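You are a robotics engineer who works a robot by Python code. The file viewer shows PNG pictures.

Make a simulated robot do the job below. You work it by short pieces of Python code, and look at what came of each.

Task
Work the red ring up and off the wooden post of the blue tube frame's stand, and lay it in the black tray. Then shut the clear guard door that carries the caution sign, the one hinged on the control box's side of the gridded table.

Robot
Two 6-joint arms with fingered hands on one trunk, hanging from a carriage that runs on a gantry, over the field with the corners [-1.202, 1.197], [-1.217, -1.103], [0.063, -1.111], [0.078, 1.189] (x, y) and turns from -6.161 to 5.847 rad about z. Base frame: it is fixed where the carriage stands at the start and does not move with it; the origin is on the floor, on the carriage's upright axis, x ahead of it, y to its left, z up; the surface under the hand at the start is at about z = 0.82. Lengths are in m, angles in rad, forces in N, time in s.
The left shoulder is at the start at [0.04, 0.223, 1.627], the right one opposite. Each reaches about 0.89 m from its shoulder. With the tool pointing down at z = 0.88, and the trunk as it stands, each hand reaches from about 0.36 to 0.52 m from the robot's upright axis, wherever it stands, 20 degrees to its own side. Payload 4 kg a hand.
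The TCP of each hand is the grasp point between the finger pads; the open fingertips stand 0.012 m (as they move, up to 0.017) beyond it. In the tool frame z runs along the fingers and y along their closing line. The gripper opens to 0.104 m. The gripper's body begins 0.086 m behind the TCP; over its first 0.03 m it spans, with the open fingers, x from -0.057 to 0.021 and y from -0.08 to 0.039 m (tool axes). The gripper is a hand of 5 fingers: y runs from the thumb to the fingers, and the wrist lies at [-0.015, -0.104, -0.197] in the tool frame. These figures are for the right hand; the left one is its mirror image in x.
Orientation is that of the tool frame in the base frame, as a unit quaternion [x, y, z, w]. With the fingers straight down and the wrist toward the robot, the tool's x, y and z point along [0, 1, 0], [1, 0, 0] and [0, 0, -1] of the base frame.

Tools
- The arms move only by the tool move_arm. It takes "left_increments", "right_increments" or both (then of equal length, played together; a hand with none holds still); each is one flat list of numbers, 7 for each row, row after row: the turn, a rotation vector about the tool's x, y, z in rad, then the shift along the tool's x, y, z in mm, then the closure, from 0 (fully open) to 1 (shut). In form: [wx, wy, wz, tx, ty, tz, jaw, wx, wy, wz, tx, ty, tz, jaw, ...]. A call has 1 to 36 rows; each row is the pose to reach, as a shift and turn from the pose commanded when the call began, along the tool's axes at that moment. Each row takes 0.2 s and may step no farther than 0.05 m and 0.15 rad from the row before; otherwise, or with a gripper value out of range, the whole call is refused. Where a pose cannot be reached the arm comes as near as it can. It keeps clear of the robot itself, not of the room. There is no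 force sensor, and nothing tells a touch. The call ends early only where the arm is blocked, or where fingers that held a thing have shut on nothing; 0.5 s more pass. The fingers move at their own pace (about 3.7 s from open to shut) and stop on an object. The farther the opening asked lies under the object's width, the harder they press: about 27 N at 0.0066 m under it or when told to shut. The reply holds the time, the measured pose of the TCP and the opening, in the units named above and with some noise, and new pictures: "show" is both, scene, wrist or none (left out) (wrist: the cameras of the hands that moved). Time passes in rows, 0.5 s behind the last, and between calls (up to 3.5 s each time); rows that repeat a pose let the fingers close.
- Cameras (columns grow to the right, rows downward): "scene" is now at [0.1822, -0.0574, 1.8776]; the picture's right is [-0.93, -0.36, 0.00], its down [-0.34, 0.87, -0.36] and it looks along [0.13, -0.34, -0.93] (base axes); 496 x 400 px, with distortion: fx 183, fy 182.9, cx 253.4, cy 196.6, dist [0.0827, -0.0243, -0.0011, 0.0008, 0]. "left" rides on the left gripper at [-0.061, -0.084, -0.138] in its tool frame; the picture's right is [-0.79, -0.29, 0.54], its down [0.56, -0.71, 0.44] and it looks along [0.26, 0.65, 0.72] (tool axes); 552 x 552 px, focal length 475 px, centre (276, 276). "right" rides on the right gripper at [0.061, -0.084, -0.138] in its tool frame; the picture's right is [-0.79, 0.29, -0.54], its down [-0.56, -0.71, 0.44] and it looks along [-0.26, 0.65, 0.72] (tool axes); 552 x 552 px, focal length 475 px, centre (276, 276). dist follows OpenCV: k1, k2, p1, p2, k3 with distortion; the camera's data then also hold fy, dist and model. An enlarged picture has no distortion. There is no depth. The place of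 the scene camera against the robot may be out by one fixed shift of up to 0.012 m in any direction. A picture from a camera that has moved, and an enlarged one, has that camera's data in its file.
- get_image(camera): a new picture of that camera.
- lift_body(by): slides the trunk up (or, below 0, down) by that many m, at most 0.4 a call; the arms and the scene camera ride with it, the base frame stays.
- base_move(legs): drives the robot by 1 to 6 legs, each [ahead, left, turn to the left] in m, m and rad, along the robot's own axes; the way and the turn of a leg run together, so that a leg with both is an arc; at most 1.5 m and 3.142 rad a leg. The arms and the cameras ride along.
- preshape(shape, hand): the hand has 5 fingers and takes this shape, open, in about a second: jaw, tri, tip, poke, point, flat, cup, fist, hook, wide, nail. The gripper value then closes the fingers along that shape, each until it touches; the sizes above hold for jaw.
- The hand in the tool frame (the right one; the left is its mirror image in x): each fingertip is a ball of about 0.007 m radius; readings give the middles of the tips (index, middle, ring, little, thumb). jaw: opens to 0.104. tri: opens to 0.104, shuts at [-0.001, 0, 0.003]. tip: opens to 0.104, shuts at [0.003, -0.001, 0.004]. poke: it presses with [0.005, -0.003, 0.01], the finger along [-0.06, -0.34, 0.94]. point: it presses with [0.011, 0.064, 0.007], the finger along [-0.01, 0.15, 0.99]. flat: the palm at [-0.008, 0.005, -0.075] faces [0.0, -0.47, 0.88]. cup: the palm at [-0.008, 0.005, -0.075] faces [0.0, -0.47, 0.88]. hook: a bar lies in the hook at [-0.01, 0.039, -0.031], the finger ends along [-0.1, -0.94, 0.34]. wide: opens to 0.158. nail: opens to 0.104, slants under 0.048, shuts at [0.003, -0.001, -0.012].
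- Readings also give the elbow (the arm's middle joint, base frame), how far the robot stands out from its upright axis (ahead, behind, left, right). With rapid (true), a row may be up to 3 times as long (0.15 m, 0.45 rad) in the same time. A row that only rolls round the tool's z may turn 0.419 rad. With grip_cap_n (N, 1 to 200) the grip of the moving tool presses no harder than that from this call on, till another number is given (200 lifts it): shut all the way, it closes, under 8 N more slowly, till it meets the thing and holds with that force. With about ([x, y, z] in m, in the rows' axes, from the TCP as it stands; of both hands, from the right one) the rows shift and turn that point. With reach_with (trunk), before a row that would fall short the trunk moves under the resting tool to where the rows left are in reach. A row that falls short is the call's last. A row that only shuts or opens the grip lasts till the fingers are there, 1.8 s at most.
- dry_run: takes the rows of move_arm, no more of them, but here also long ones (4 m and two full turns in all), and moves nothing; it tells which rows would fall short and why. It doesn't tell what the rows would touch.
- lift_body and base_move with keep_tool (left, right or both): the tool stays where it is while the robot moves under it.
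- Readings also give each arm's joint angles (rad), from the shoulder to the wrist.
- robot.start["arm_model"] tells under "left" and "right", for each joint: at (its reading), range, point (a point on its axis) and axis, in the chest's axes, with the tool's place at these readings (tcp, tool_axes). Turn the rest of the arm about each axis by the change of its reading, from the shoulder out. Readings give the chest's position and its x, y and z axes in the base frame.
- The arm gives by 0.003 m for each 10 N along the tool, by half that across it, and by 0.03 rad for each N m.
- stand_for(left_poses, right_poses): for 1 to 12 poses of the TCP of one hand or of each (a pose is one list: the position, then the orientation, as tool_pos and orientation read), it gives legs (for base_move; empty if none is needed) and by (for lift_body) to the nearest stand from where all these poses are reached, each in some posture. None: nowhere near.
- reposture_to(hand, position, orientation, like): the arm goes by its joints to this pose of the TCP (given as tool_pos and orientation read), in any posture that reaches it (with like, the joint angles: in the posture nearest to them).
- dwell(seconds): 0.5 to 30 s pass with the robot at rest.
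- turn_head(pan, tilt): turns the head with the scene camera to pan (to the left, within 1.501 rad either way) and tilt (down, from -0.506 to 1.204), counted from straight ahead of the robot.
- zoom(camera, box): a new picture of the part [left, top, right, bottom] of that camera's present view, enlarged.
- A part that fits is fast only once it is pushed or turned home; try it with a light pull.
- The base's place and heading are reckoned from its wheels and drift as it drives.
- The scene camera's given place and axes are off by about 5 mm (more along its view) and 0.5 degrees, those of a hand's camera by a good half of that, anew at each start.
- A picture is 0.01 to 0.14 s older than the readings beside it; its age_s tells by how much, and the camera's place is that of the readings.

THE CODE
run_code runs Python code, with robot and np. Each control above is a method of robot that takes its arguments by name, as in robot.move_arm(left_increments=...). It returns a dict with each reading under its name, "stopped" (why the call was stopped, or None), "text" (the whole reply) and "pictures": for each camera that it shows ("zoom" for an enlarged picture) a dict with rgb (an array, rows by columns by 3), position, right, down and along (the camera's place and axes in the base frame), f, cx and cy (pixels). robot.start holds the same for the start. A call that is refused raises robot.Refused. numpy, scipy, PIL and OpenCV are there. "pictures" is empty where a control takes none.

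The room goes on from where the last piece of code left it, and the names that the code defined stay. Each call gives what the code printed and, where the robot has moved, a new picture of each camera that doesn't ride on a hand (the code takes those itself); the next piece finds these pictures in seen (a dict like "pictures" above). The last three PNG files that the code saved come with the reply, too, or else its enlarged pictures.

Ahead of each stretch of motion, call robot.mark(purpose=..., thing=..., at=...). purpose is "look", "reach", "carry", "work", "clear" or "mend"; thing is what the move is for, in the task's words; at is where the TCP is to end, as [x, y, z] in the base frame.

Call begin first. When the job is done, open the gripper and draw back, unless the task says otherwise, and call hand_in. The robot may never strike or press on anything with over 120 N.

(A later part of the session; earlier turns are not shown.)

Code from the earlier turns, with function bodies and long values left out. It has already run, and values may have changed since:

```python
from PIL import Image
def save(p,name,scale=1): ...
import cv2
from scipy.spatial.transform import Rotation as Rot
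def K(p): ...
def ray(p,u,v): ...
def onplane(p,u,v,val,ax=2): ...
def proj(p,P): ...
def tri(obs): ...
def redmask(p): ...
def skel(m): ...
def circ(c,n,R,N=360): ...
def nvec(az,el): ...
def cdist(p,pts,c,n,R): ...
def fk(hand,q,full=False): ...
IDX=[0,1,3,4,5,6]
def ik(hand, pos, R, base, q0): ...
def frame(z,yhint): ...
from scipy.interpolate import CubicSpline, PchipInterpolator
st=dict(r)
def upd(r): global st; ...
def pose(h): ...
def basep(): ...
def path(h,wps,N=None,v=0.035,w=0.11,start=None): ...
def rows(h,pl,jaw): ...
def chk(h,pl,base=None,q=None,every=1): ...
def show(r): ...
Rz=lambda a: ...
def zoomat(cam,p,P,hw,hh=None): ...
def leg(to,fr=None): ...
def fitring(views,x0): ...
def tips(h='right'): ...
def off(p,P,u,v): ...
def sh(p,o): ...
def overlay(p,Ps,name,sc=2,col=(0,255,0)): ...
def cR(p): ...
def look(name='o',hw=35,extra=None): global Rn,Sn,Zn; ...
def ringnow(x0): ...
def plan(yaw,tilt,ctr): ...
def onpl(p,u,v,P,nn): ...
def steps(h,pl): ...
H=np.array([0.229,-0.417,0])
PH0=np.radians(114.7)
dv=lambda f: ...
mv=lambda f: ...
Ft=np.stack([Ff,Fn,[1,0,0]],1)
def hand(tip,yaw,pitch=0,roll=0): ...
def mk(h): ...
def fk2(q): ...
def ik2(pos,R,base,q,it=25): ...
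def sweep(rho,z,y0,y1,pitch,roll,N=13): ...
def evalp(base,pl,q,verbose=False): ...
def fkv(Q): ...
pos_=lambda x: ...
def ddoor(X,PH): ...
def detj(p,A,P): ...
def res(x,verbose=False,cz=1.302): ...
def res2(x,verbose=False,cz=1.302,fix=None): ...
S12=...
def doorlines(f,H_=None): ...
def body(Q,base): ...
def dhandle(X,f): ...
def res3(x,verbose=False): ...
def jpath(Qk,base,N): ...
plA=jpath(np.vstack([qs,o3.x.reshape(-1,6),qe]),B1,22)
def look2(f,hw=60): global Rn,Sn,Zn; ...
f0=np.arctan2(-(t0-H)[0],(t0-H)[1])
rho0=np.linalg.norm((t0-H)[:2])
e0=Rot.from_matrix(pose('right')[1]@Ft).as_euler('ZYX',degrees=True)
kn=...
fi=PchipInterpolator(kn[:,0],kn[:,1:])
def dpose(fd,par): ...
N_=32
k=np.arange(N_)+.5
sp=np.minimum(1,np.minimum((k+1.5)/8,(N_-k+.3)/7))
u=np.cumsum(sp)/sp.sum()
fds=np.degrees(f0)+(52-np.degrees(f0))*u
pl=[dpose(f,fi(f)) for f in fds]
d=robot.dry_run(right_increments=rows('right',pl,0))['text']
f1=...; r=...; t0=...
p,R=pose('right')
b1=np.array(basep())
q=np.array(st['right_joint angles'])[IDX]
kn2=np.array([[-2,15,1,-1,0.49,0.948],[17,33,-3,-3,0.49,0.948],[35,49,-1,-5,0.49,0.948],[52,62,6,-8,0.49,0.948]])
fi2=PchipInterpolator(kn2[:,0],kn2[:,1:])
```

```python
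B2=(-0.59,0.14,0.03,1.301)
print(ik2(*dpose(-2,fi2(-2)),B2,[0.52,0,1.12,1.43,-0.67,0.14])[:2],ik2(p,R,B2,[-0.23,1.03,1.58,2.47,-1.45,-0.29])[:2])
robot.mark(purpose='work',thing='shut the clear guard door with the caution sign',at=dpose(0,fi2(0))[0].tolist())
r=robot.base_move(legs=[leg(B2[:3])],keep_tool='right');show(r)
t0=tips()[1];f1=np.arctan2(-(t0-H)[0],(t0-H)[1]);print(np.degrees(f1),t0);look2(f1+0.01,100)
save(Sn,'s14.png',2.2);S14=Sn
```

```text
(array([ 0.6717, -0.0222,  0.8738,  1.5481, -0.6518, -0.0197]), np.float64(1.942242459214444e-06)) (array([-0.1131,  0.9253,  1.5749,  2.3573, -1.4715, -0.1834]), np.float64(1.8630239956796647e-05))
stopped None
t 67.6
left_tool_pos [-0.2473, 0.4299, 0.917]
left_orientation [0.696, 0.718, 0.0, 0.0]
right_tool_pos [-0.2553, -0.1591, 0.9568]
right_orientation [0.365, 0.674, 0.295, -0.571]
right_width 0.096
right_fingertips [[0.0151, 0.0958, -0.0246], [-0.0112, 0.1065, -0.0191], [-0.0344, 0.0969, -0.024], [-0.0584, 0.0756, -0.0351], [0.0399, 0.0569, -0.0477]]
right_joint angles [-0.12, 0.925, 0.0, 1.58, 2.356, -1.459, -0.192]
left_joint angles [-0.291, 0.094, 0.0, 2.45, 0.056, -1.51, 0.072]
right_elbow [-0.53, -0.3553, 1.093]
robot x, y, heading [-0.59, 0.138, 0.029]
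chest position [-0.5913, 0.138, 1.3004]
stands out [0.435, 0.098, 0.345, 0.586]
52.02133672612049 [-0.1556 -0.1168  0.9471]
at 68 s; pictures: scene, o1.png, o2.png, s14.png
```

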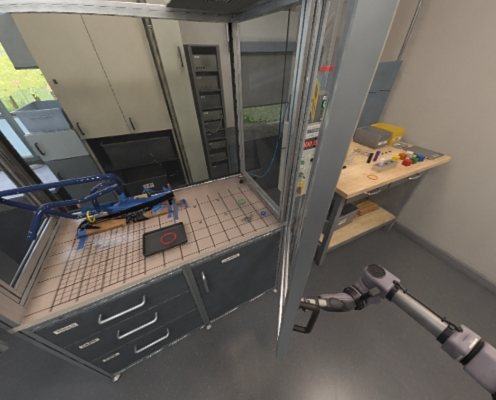

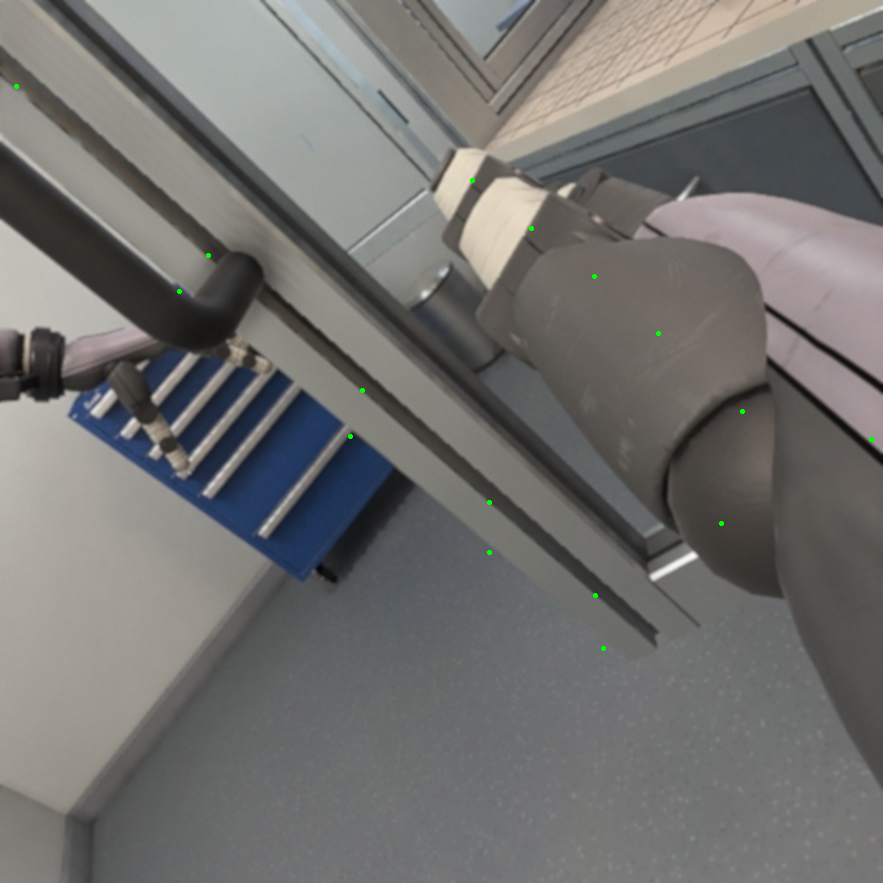

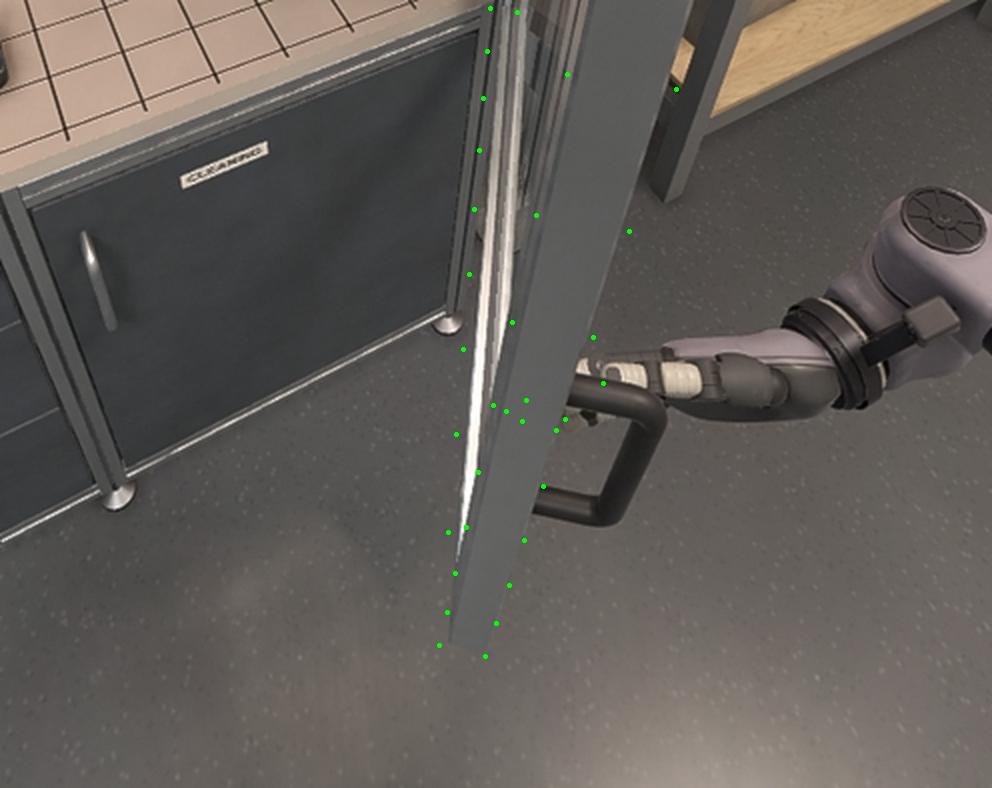

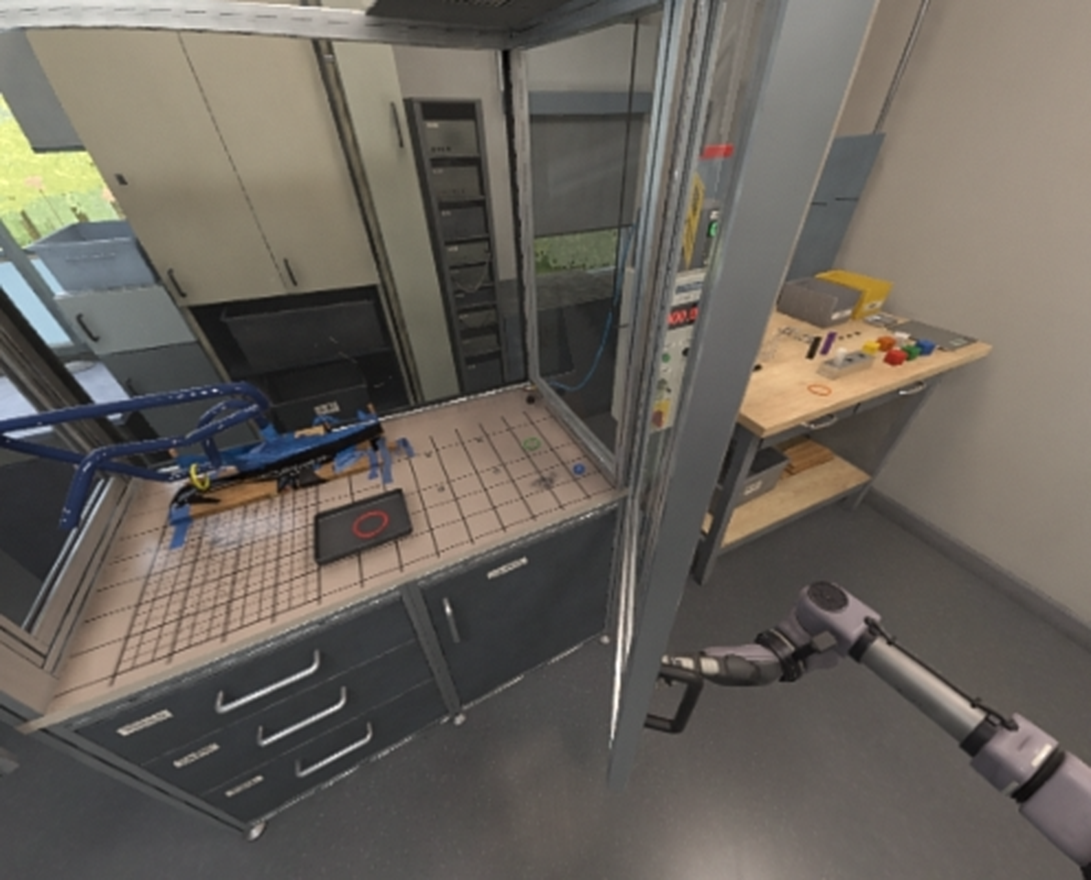

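```python
N_=28;k=np.arange(N_)+.5;sp=np.minimum(1,np.minimum((k+.5)/5,(N_-k+.3)/8));u=np.cumsum(sp)/sp.sum()
fds=52+(3-52)*u
pl=[dpose(f,fi2(f)) for f in fds];print(steps('right',pl))
d=robot.dry_run(right_increments=rows('right',pl,0))['text'];print(d)
if d.startswith('every'):
    robot.mark(purpose='work',thing='shut the clear guard door with the caution sign',at=dpose(0,fi2(0))[0].tolist())
    r=robot.move_arm(right_increments=rows('right',pl,0));show(r)
    t0=tips()[1];f1=np.arctan2(-(t0-H)[0],(t0-H)[1]);print(np.degrees(f1),t0);look2(f1,60)
    Zd=zoomat('scene',Sn,[0.23,0.16,0.84],25,20);save(Zd,'zd.png',2)
```

```text
(np.float64(0.020571248581570546), 0.03578795480350166)
every row is in reach
right fingertips at the last pose, as now bent (base frame): [[0.193, 0.068, 0.974], [0.204, 0.072, 0.949], [0.195, 0.068, 0.924], [0.172, 0.059, 0.9], [0.15, 0.052, 0.998]]
stopped None
t 73.5
left_tool_pos [-0.2475, 0.4297, 0.9169]
left_orientation [0.696, 0.718, 0.0, 0.0]
right_tool_pos [0.1017, 0.1056, 0.9559]
right_orientation [0.534, 0.473, 0.536, -0.451]
right_width 0.096
right_fingertips [[0.0151, 0.0958, -0.0246], [-0.0099, 0.1063, -0.0202], [-0.0344, 0.0969, -0.024], [-0.0584, 0.0756, -0.0351], [0.0399, 0.0569, -0.0477]]
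right_joint angles [0.534, 0.005, 0.0, 1.08, 1.532, -0.752, 0.03]
left_joint angles [-0.291, 0.094, 0.0, 2.45, 0.056, -1.51, 0.072]
right_elbow [-0.3429, -0.0825, 1.0211]
robot x, y, heading [-0.5901, 0.1379, 0.029]
chest position [-0.5914, 0.1378, 1.3004]
stands out [0.802, 0.098, 0.345, 0.281]
2.9258317239107403 [0.2041 0.07   0.9491]
at 73 s; pictures: scene, o1.png, o2.png, zd.png
```

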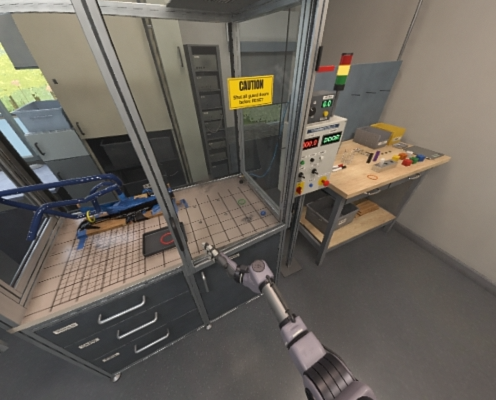

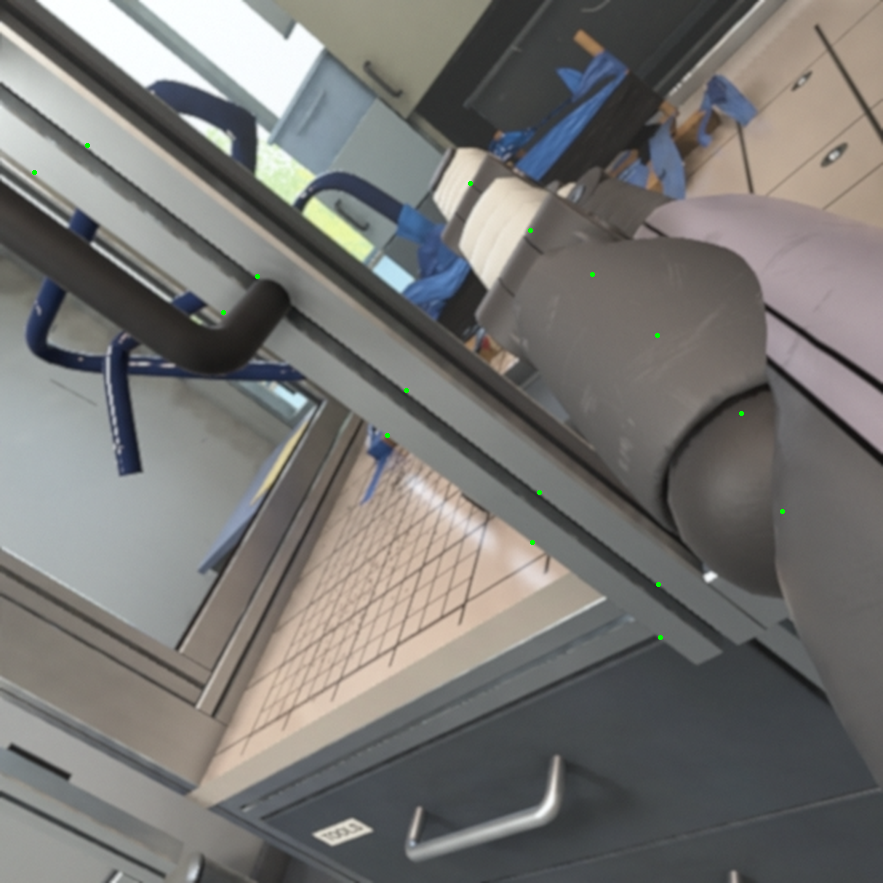

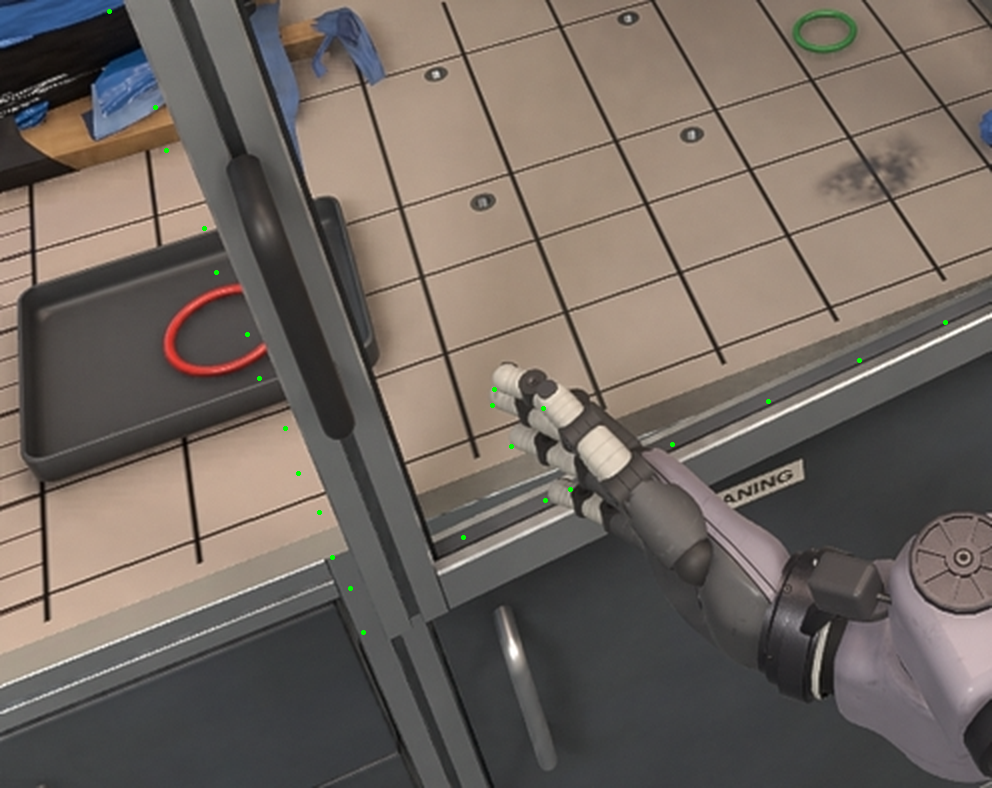

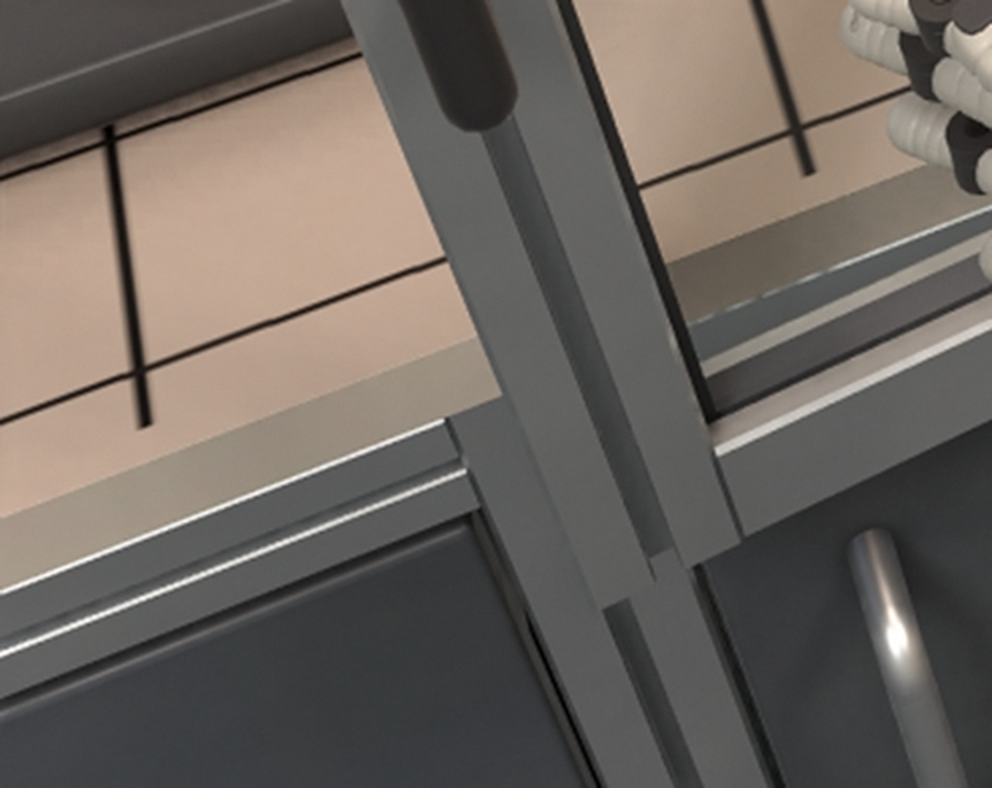

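```python
def ang(p,a,b,z,sc=2):
    A=onplane(p,a[0]/sc,a[1]/sc,z);B=onplane(p,b[0]/sc,b[1]/sc,z);d=A-B
    return round(np.degrees(np.arctan2(-d[0],d[1])),2),A.round(4),B.round(4)
print('table',ang(Zd,(0,517),(940,165),0.819));print('rail',ang(Zd,(718,456),(990,320),0.85))
print('table',ang(Zn,(0,657),(940,294),0.819));print('rail',ang(Zn,(440,575),(990,316),0.85))
def topview(name):
    Z=robot.zoom(camera='scene',box=[140,205,300,305])['pictures']['zoom']
    ys=np.linspace(0.35,-0.45,1200);xs=np.linspace(0.34,0.14,600)
    G=np.stack(np.meshgrid(xs,ys,[0.819],indexing='ij'),-1).reshape(-1,3);uv=proj(Z,G).reshape(600,1200,2).astype(np.float32)
    im=cv2.remap(np.asarray(Z['rgb']).astype(np.uint8),uv[...,0],uv[...,1],cv2.INTER_CUBIC);Image.fromarray(im).save(name);return im
tv0=topview('tv.png')
Zt2=robot.zoom(camera='scene',box=[40,0,200,60])['pictures']['zoom'];save(Zt2,'zt.png',2)
```

```text
table (np.float64(-0.91), array([0.2703, 0.2714, 0.819 ]), array([0.2668, 0.0525, 0.819 ]))
rail (np.float64(5.7), array([0.1892, 0.1195, 0.85  ]), array([0.1956, 0.0553, 0.85  ]))
table (np.float64(-0.1), array([0.2688, 0.3404, 0.819 ]), array([ 0.2678, -0.2243,  0.819 ]))
rail (np.float64(3.92), array([0.1891, 0.1188, 0.85  ]), array([ 0.2131, -0.2313,  0.85  ]))
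at 73 s; pictures: tv.png, zt.png
```

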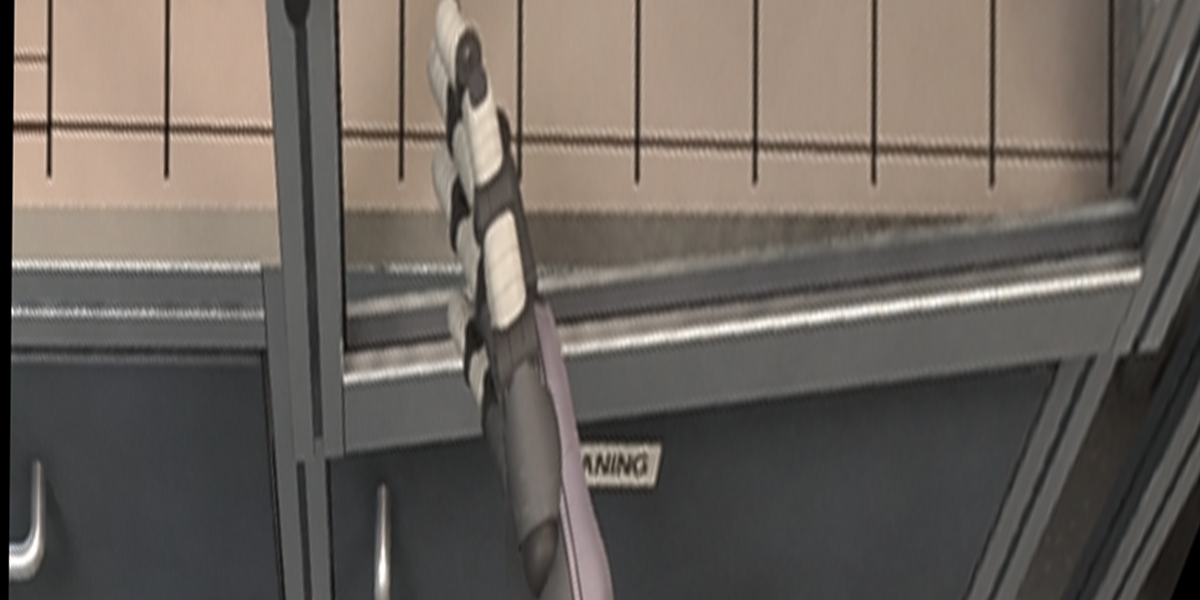

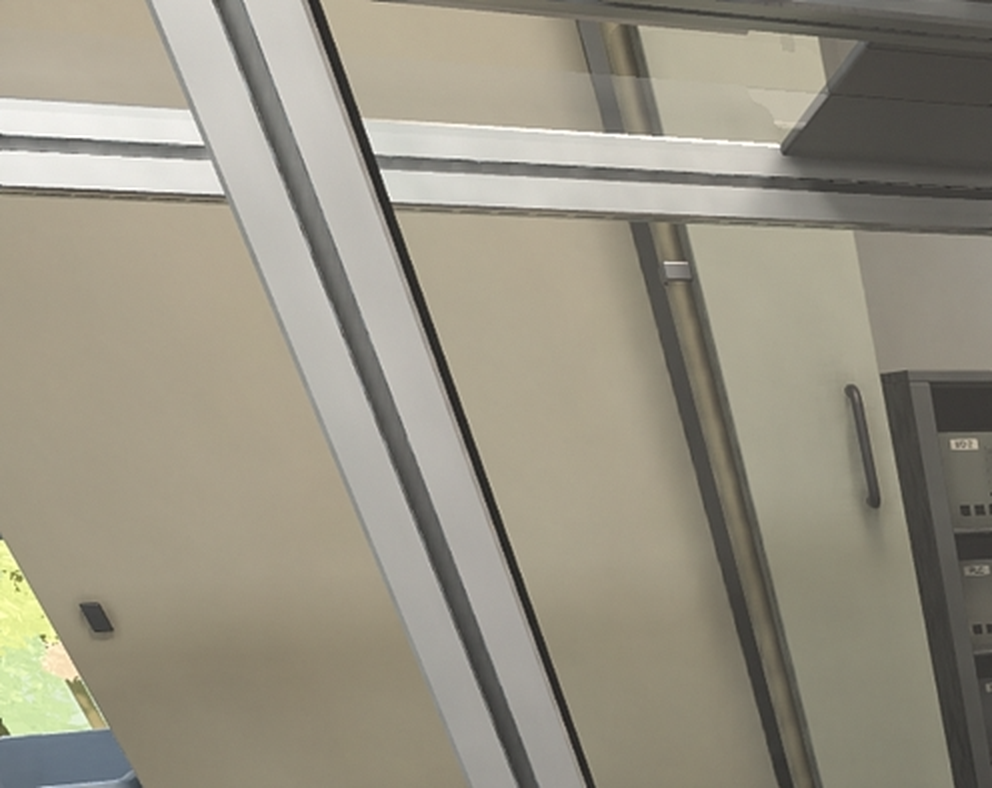

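```python
p,R=pose('right')
pl=[(p+np.array([d_,0.0,0]),R) for d_ in (0.003,0.009,0.016,0.023,0.029,0.034,0.0375,0.040)]
robot.mark(purpose='work',thing='shut the clear guard door with the caution sign',at=pl[-1][0].tolist())
r=robot.move_arm(right_increments=rows('right',pl,0));show(r);print(tips()[1])
look2(0,60);tv1=topview('tv.png')
```

```text
stopped None
t 75.5
left_tool_pos [-0.2489, 0.4287, 0.9156]
left_orientation [0.696, 0.718, 0.0, 0.0]
right_tool_pos [0.1384, 0.1043, 0.9537]
right_orientation [0.536, 0.471, 0.539, -0.447]
right_width 0.096
right_fingertips [[0.0151, 0.0958, -0.0246], [-0.0103, 0.103, -0.0163], [-0.0344, 0.0969, -0.024], [-0.0584, 0.0756, -0.0351], [0.0399, 0.0569, -0.0477]]
right_joint angles [0.749, 0.024, 0.0, 0.698, 1.721, -0.766, -0.215]
left_joint angles [-0.291, 0.094, 0.0, 2.45, 0.056, -1.51, 0.072]
right_elbow [-0.2866, -0.0852, 1.0694]
robot x, y, heading [-0.5902, 0.1379, 0.029]
chest position [-0.5911, 0.1371, 1.3016]
stands out [0.838, 0.099, 0.344, 0.289]
[0.2378 0.0719 0.9467]
at 75 s; pictures: scene, o1.png, o2.png, tv.png
```

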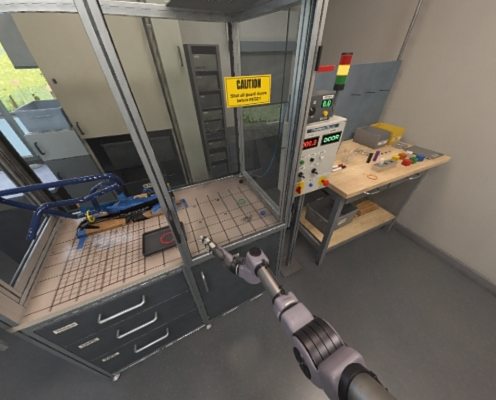

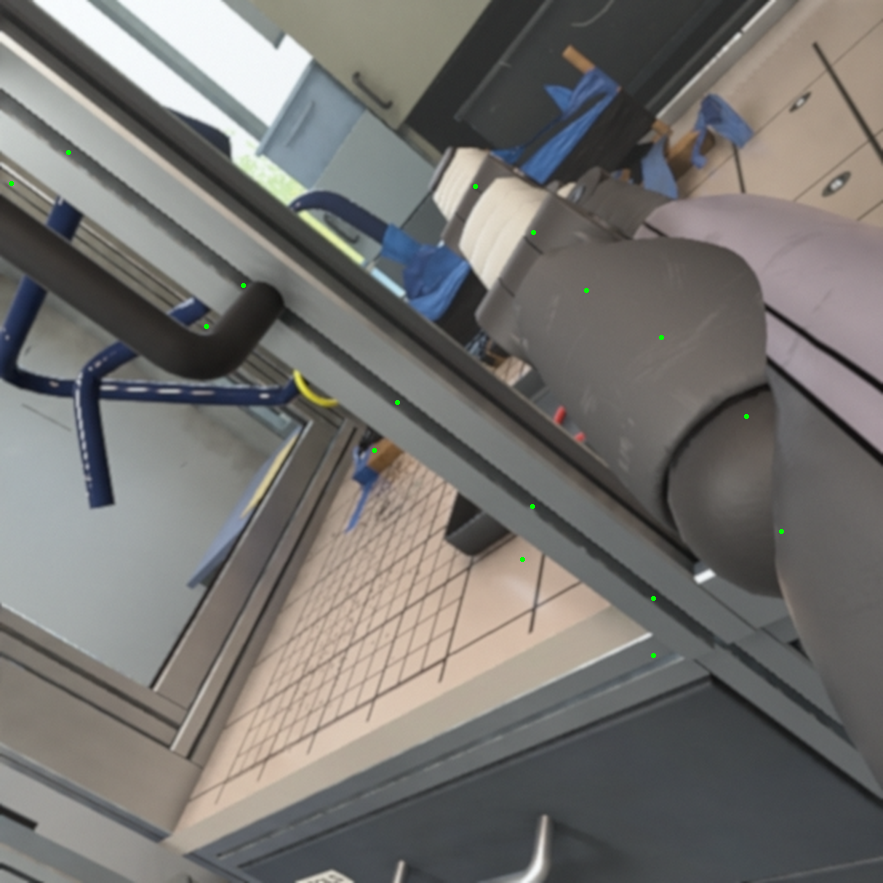

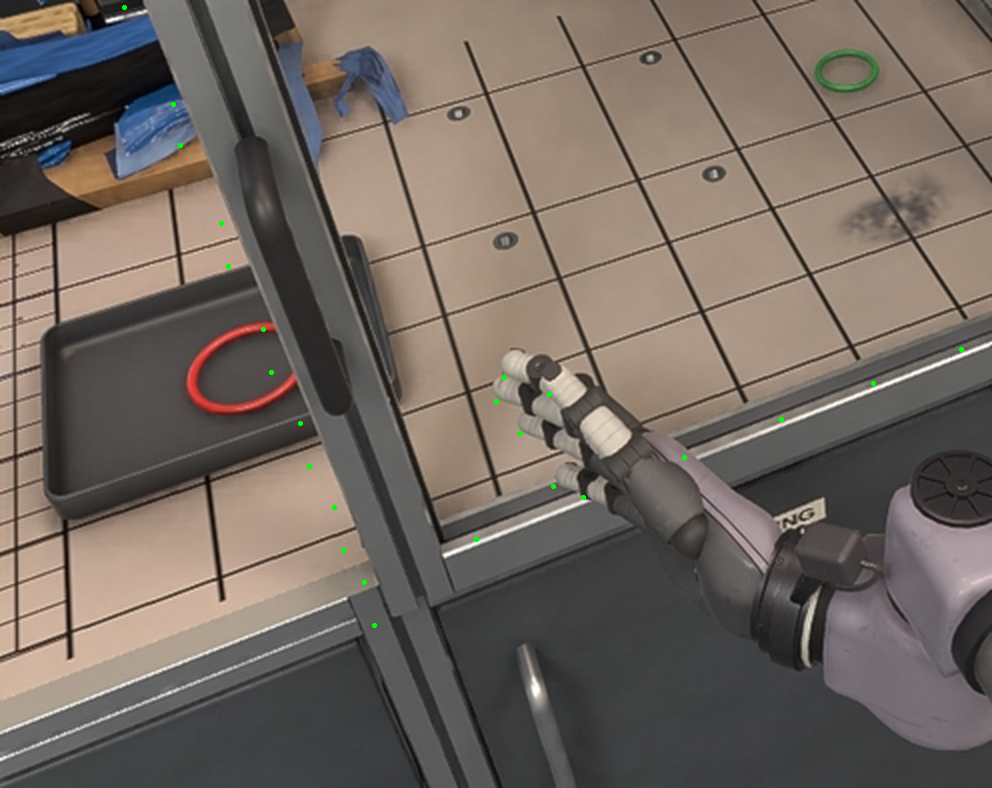

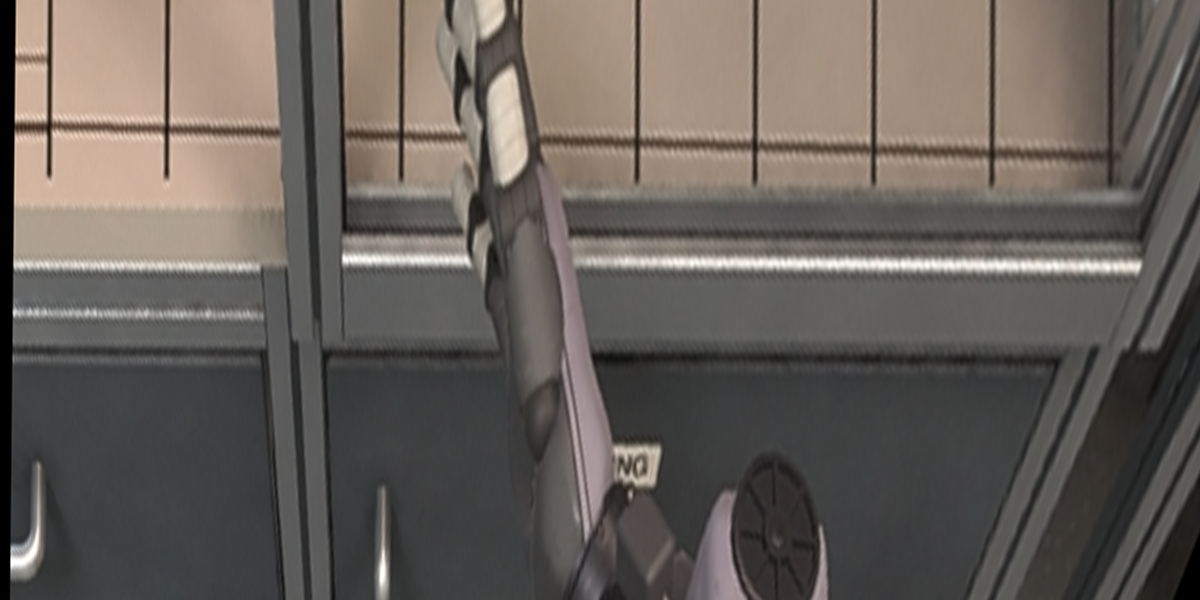

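```python
p,R=pose('right')
pl=path('right',[(p+np.array([-0.18,-0.05,0.0]),R)])
d=robot.dry_run(right_increments=rows('right',pl,0))['text'];print(d)
if d.startswith('every'):
    robot.mark(purpose='clear',thing='clear guard door with the caution sign',at=pl[-1][0].tolist())
    r=robot.move_arm(right_increments=rows('right',pl,0));show(r)
    tv2=topview('tv.png')
    save(robot.zoom(camera='scene',box=[0,120,300,340])['pictures']['zoom'],'f1.png',2.2)
    save(robot.zoom(camera='scene',box=[215,40,385,205])['pictures']['zoom'],'f2.png',2)
    for im in (tv0,tv1,tv2):
        g=im.astype(float).mean(2);print([int(230+np.argmax(g[230:400,c_-8:c_+8].mean(1))) for c_ in (365,750,1100)])
```

```text
every row is in reach
right fingertips at the last pose, as now bent (base frame): [[0.053, 0.016, 0.974], [0.062, 0.023, 0.949], [0.055, 0.016, 0.924], [0.032, 0.007, 0.9], [0.011, 0.0, 0.999]]
stopped None
t 78.3
left_tool_pos [-0.2468, 0.4298, 0.9159]
left_orientation [0.696, 0.718, 0.0, 0.0]
right_tool_pos [-0.0368, 0.0543, 0.957]
right_orientation [0.534, 0.473, 0.536, -0.452]
right_width 0.096
right_fingertips [[0.0151, 0.0958, -0.0246], [-0.0096, 0.1053, -0.0192], [-0.0344, 0.0969, -0.024], [-0.0584, 0.0756, -0.0351], [0.0399, 0.0569, -0.0477]]
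right_joint angles [0.065, 0.117, 0.0, 1.731, 1.45, -0.757, 0.295]
left_joint angles [-0.291, 0.094, 0.0, 2.45, 0.056, -1.51, 0.072]
right_elbow [-0.4917, -0.123, 0.9629]
robot x, y, heading [-0.5901, 0.1379, 0.029]
chest position [-0.5895, 0.1366, 1.3007]
stands out [0.662, 0.098, 0.345, 0.333]
[375, 325, 279]
[259, 263, 266]
[258, 262, 265]
at 78 s; pictures: scene, tv.png, f1.png, f2.png
```

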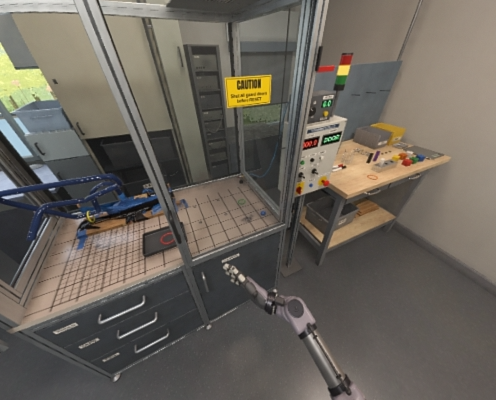

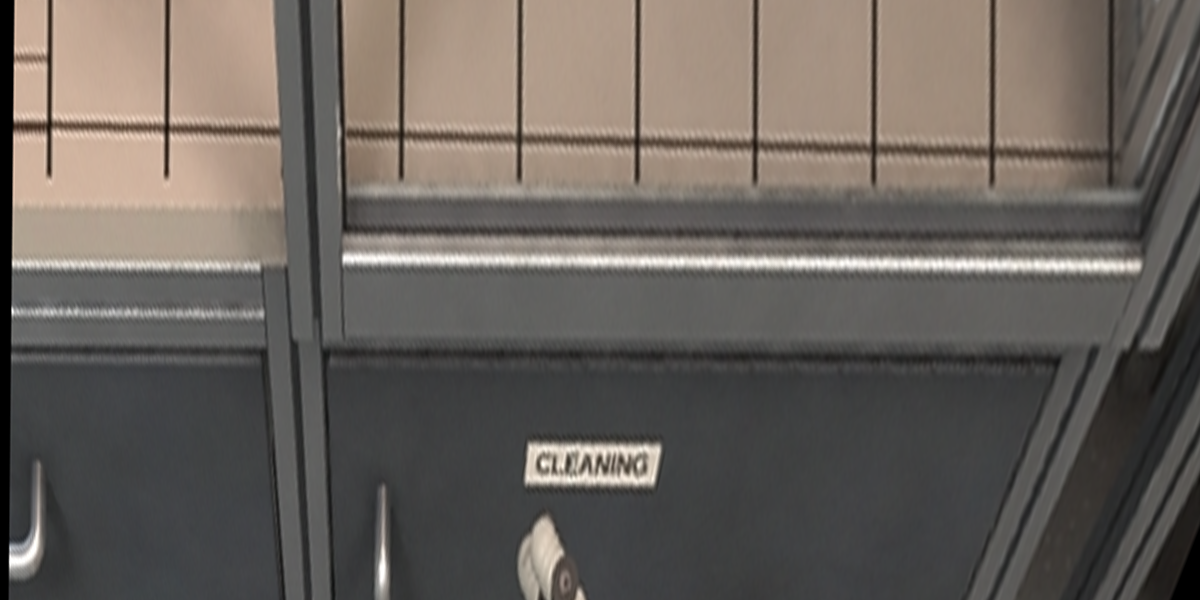

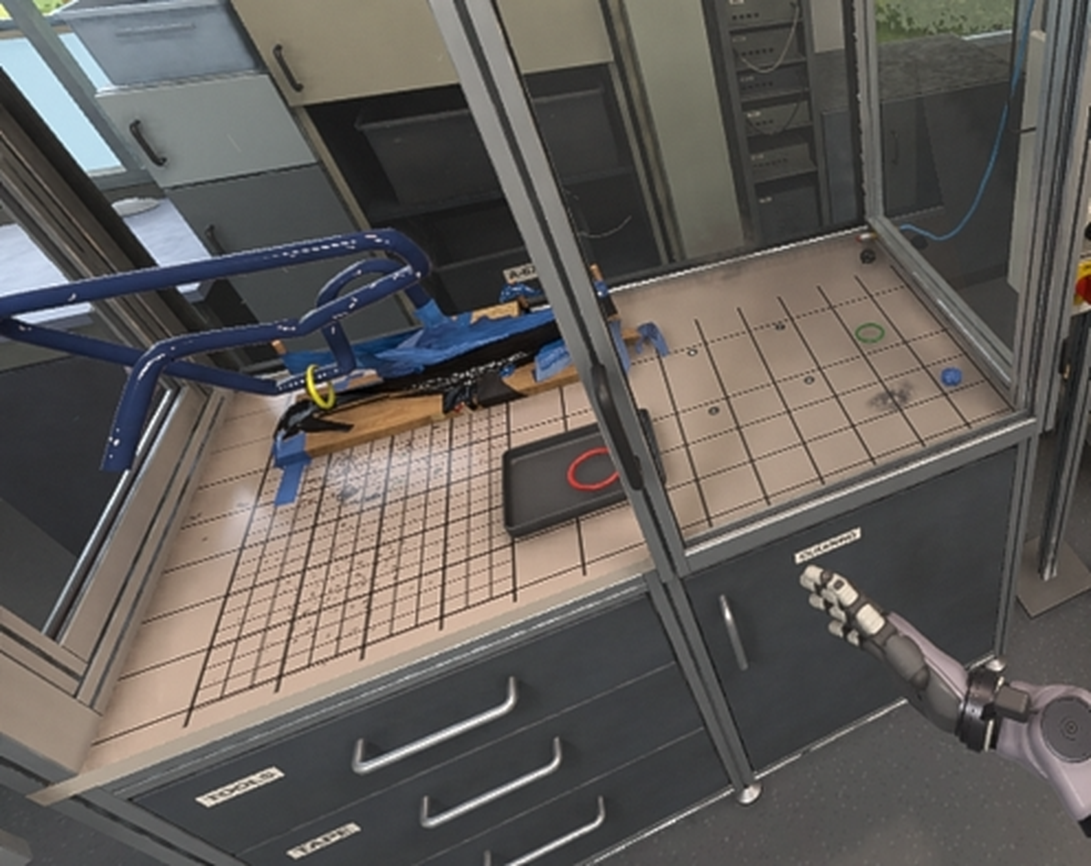

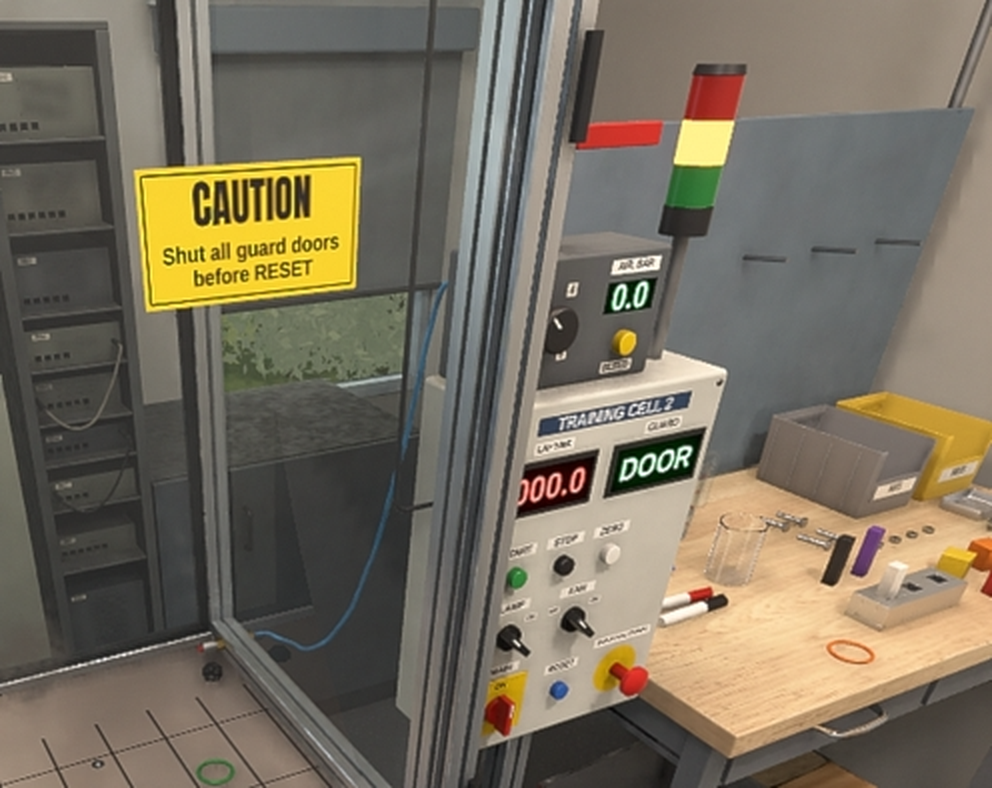

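Request:
hand_in()

```text
Handed in.
```

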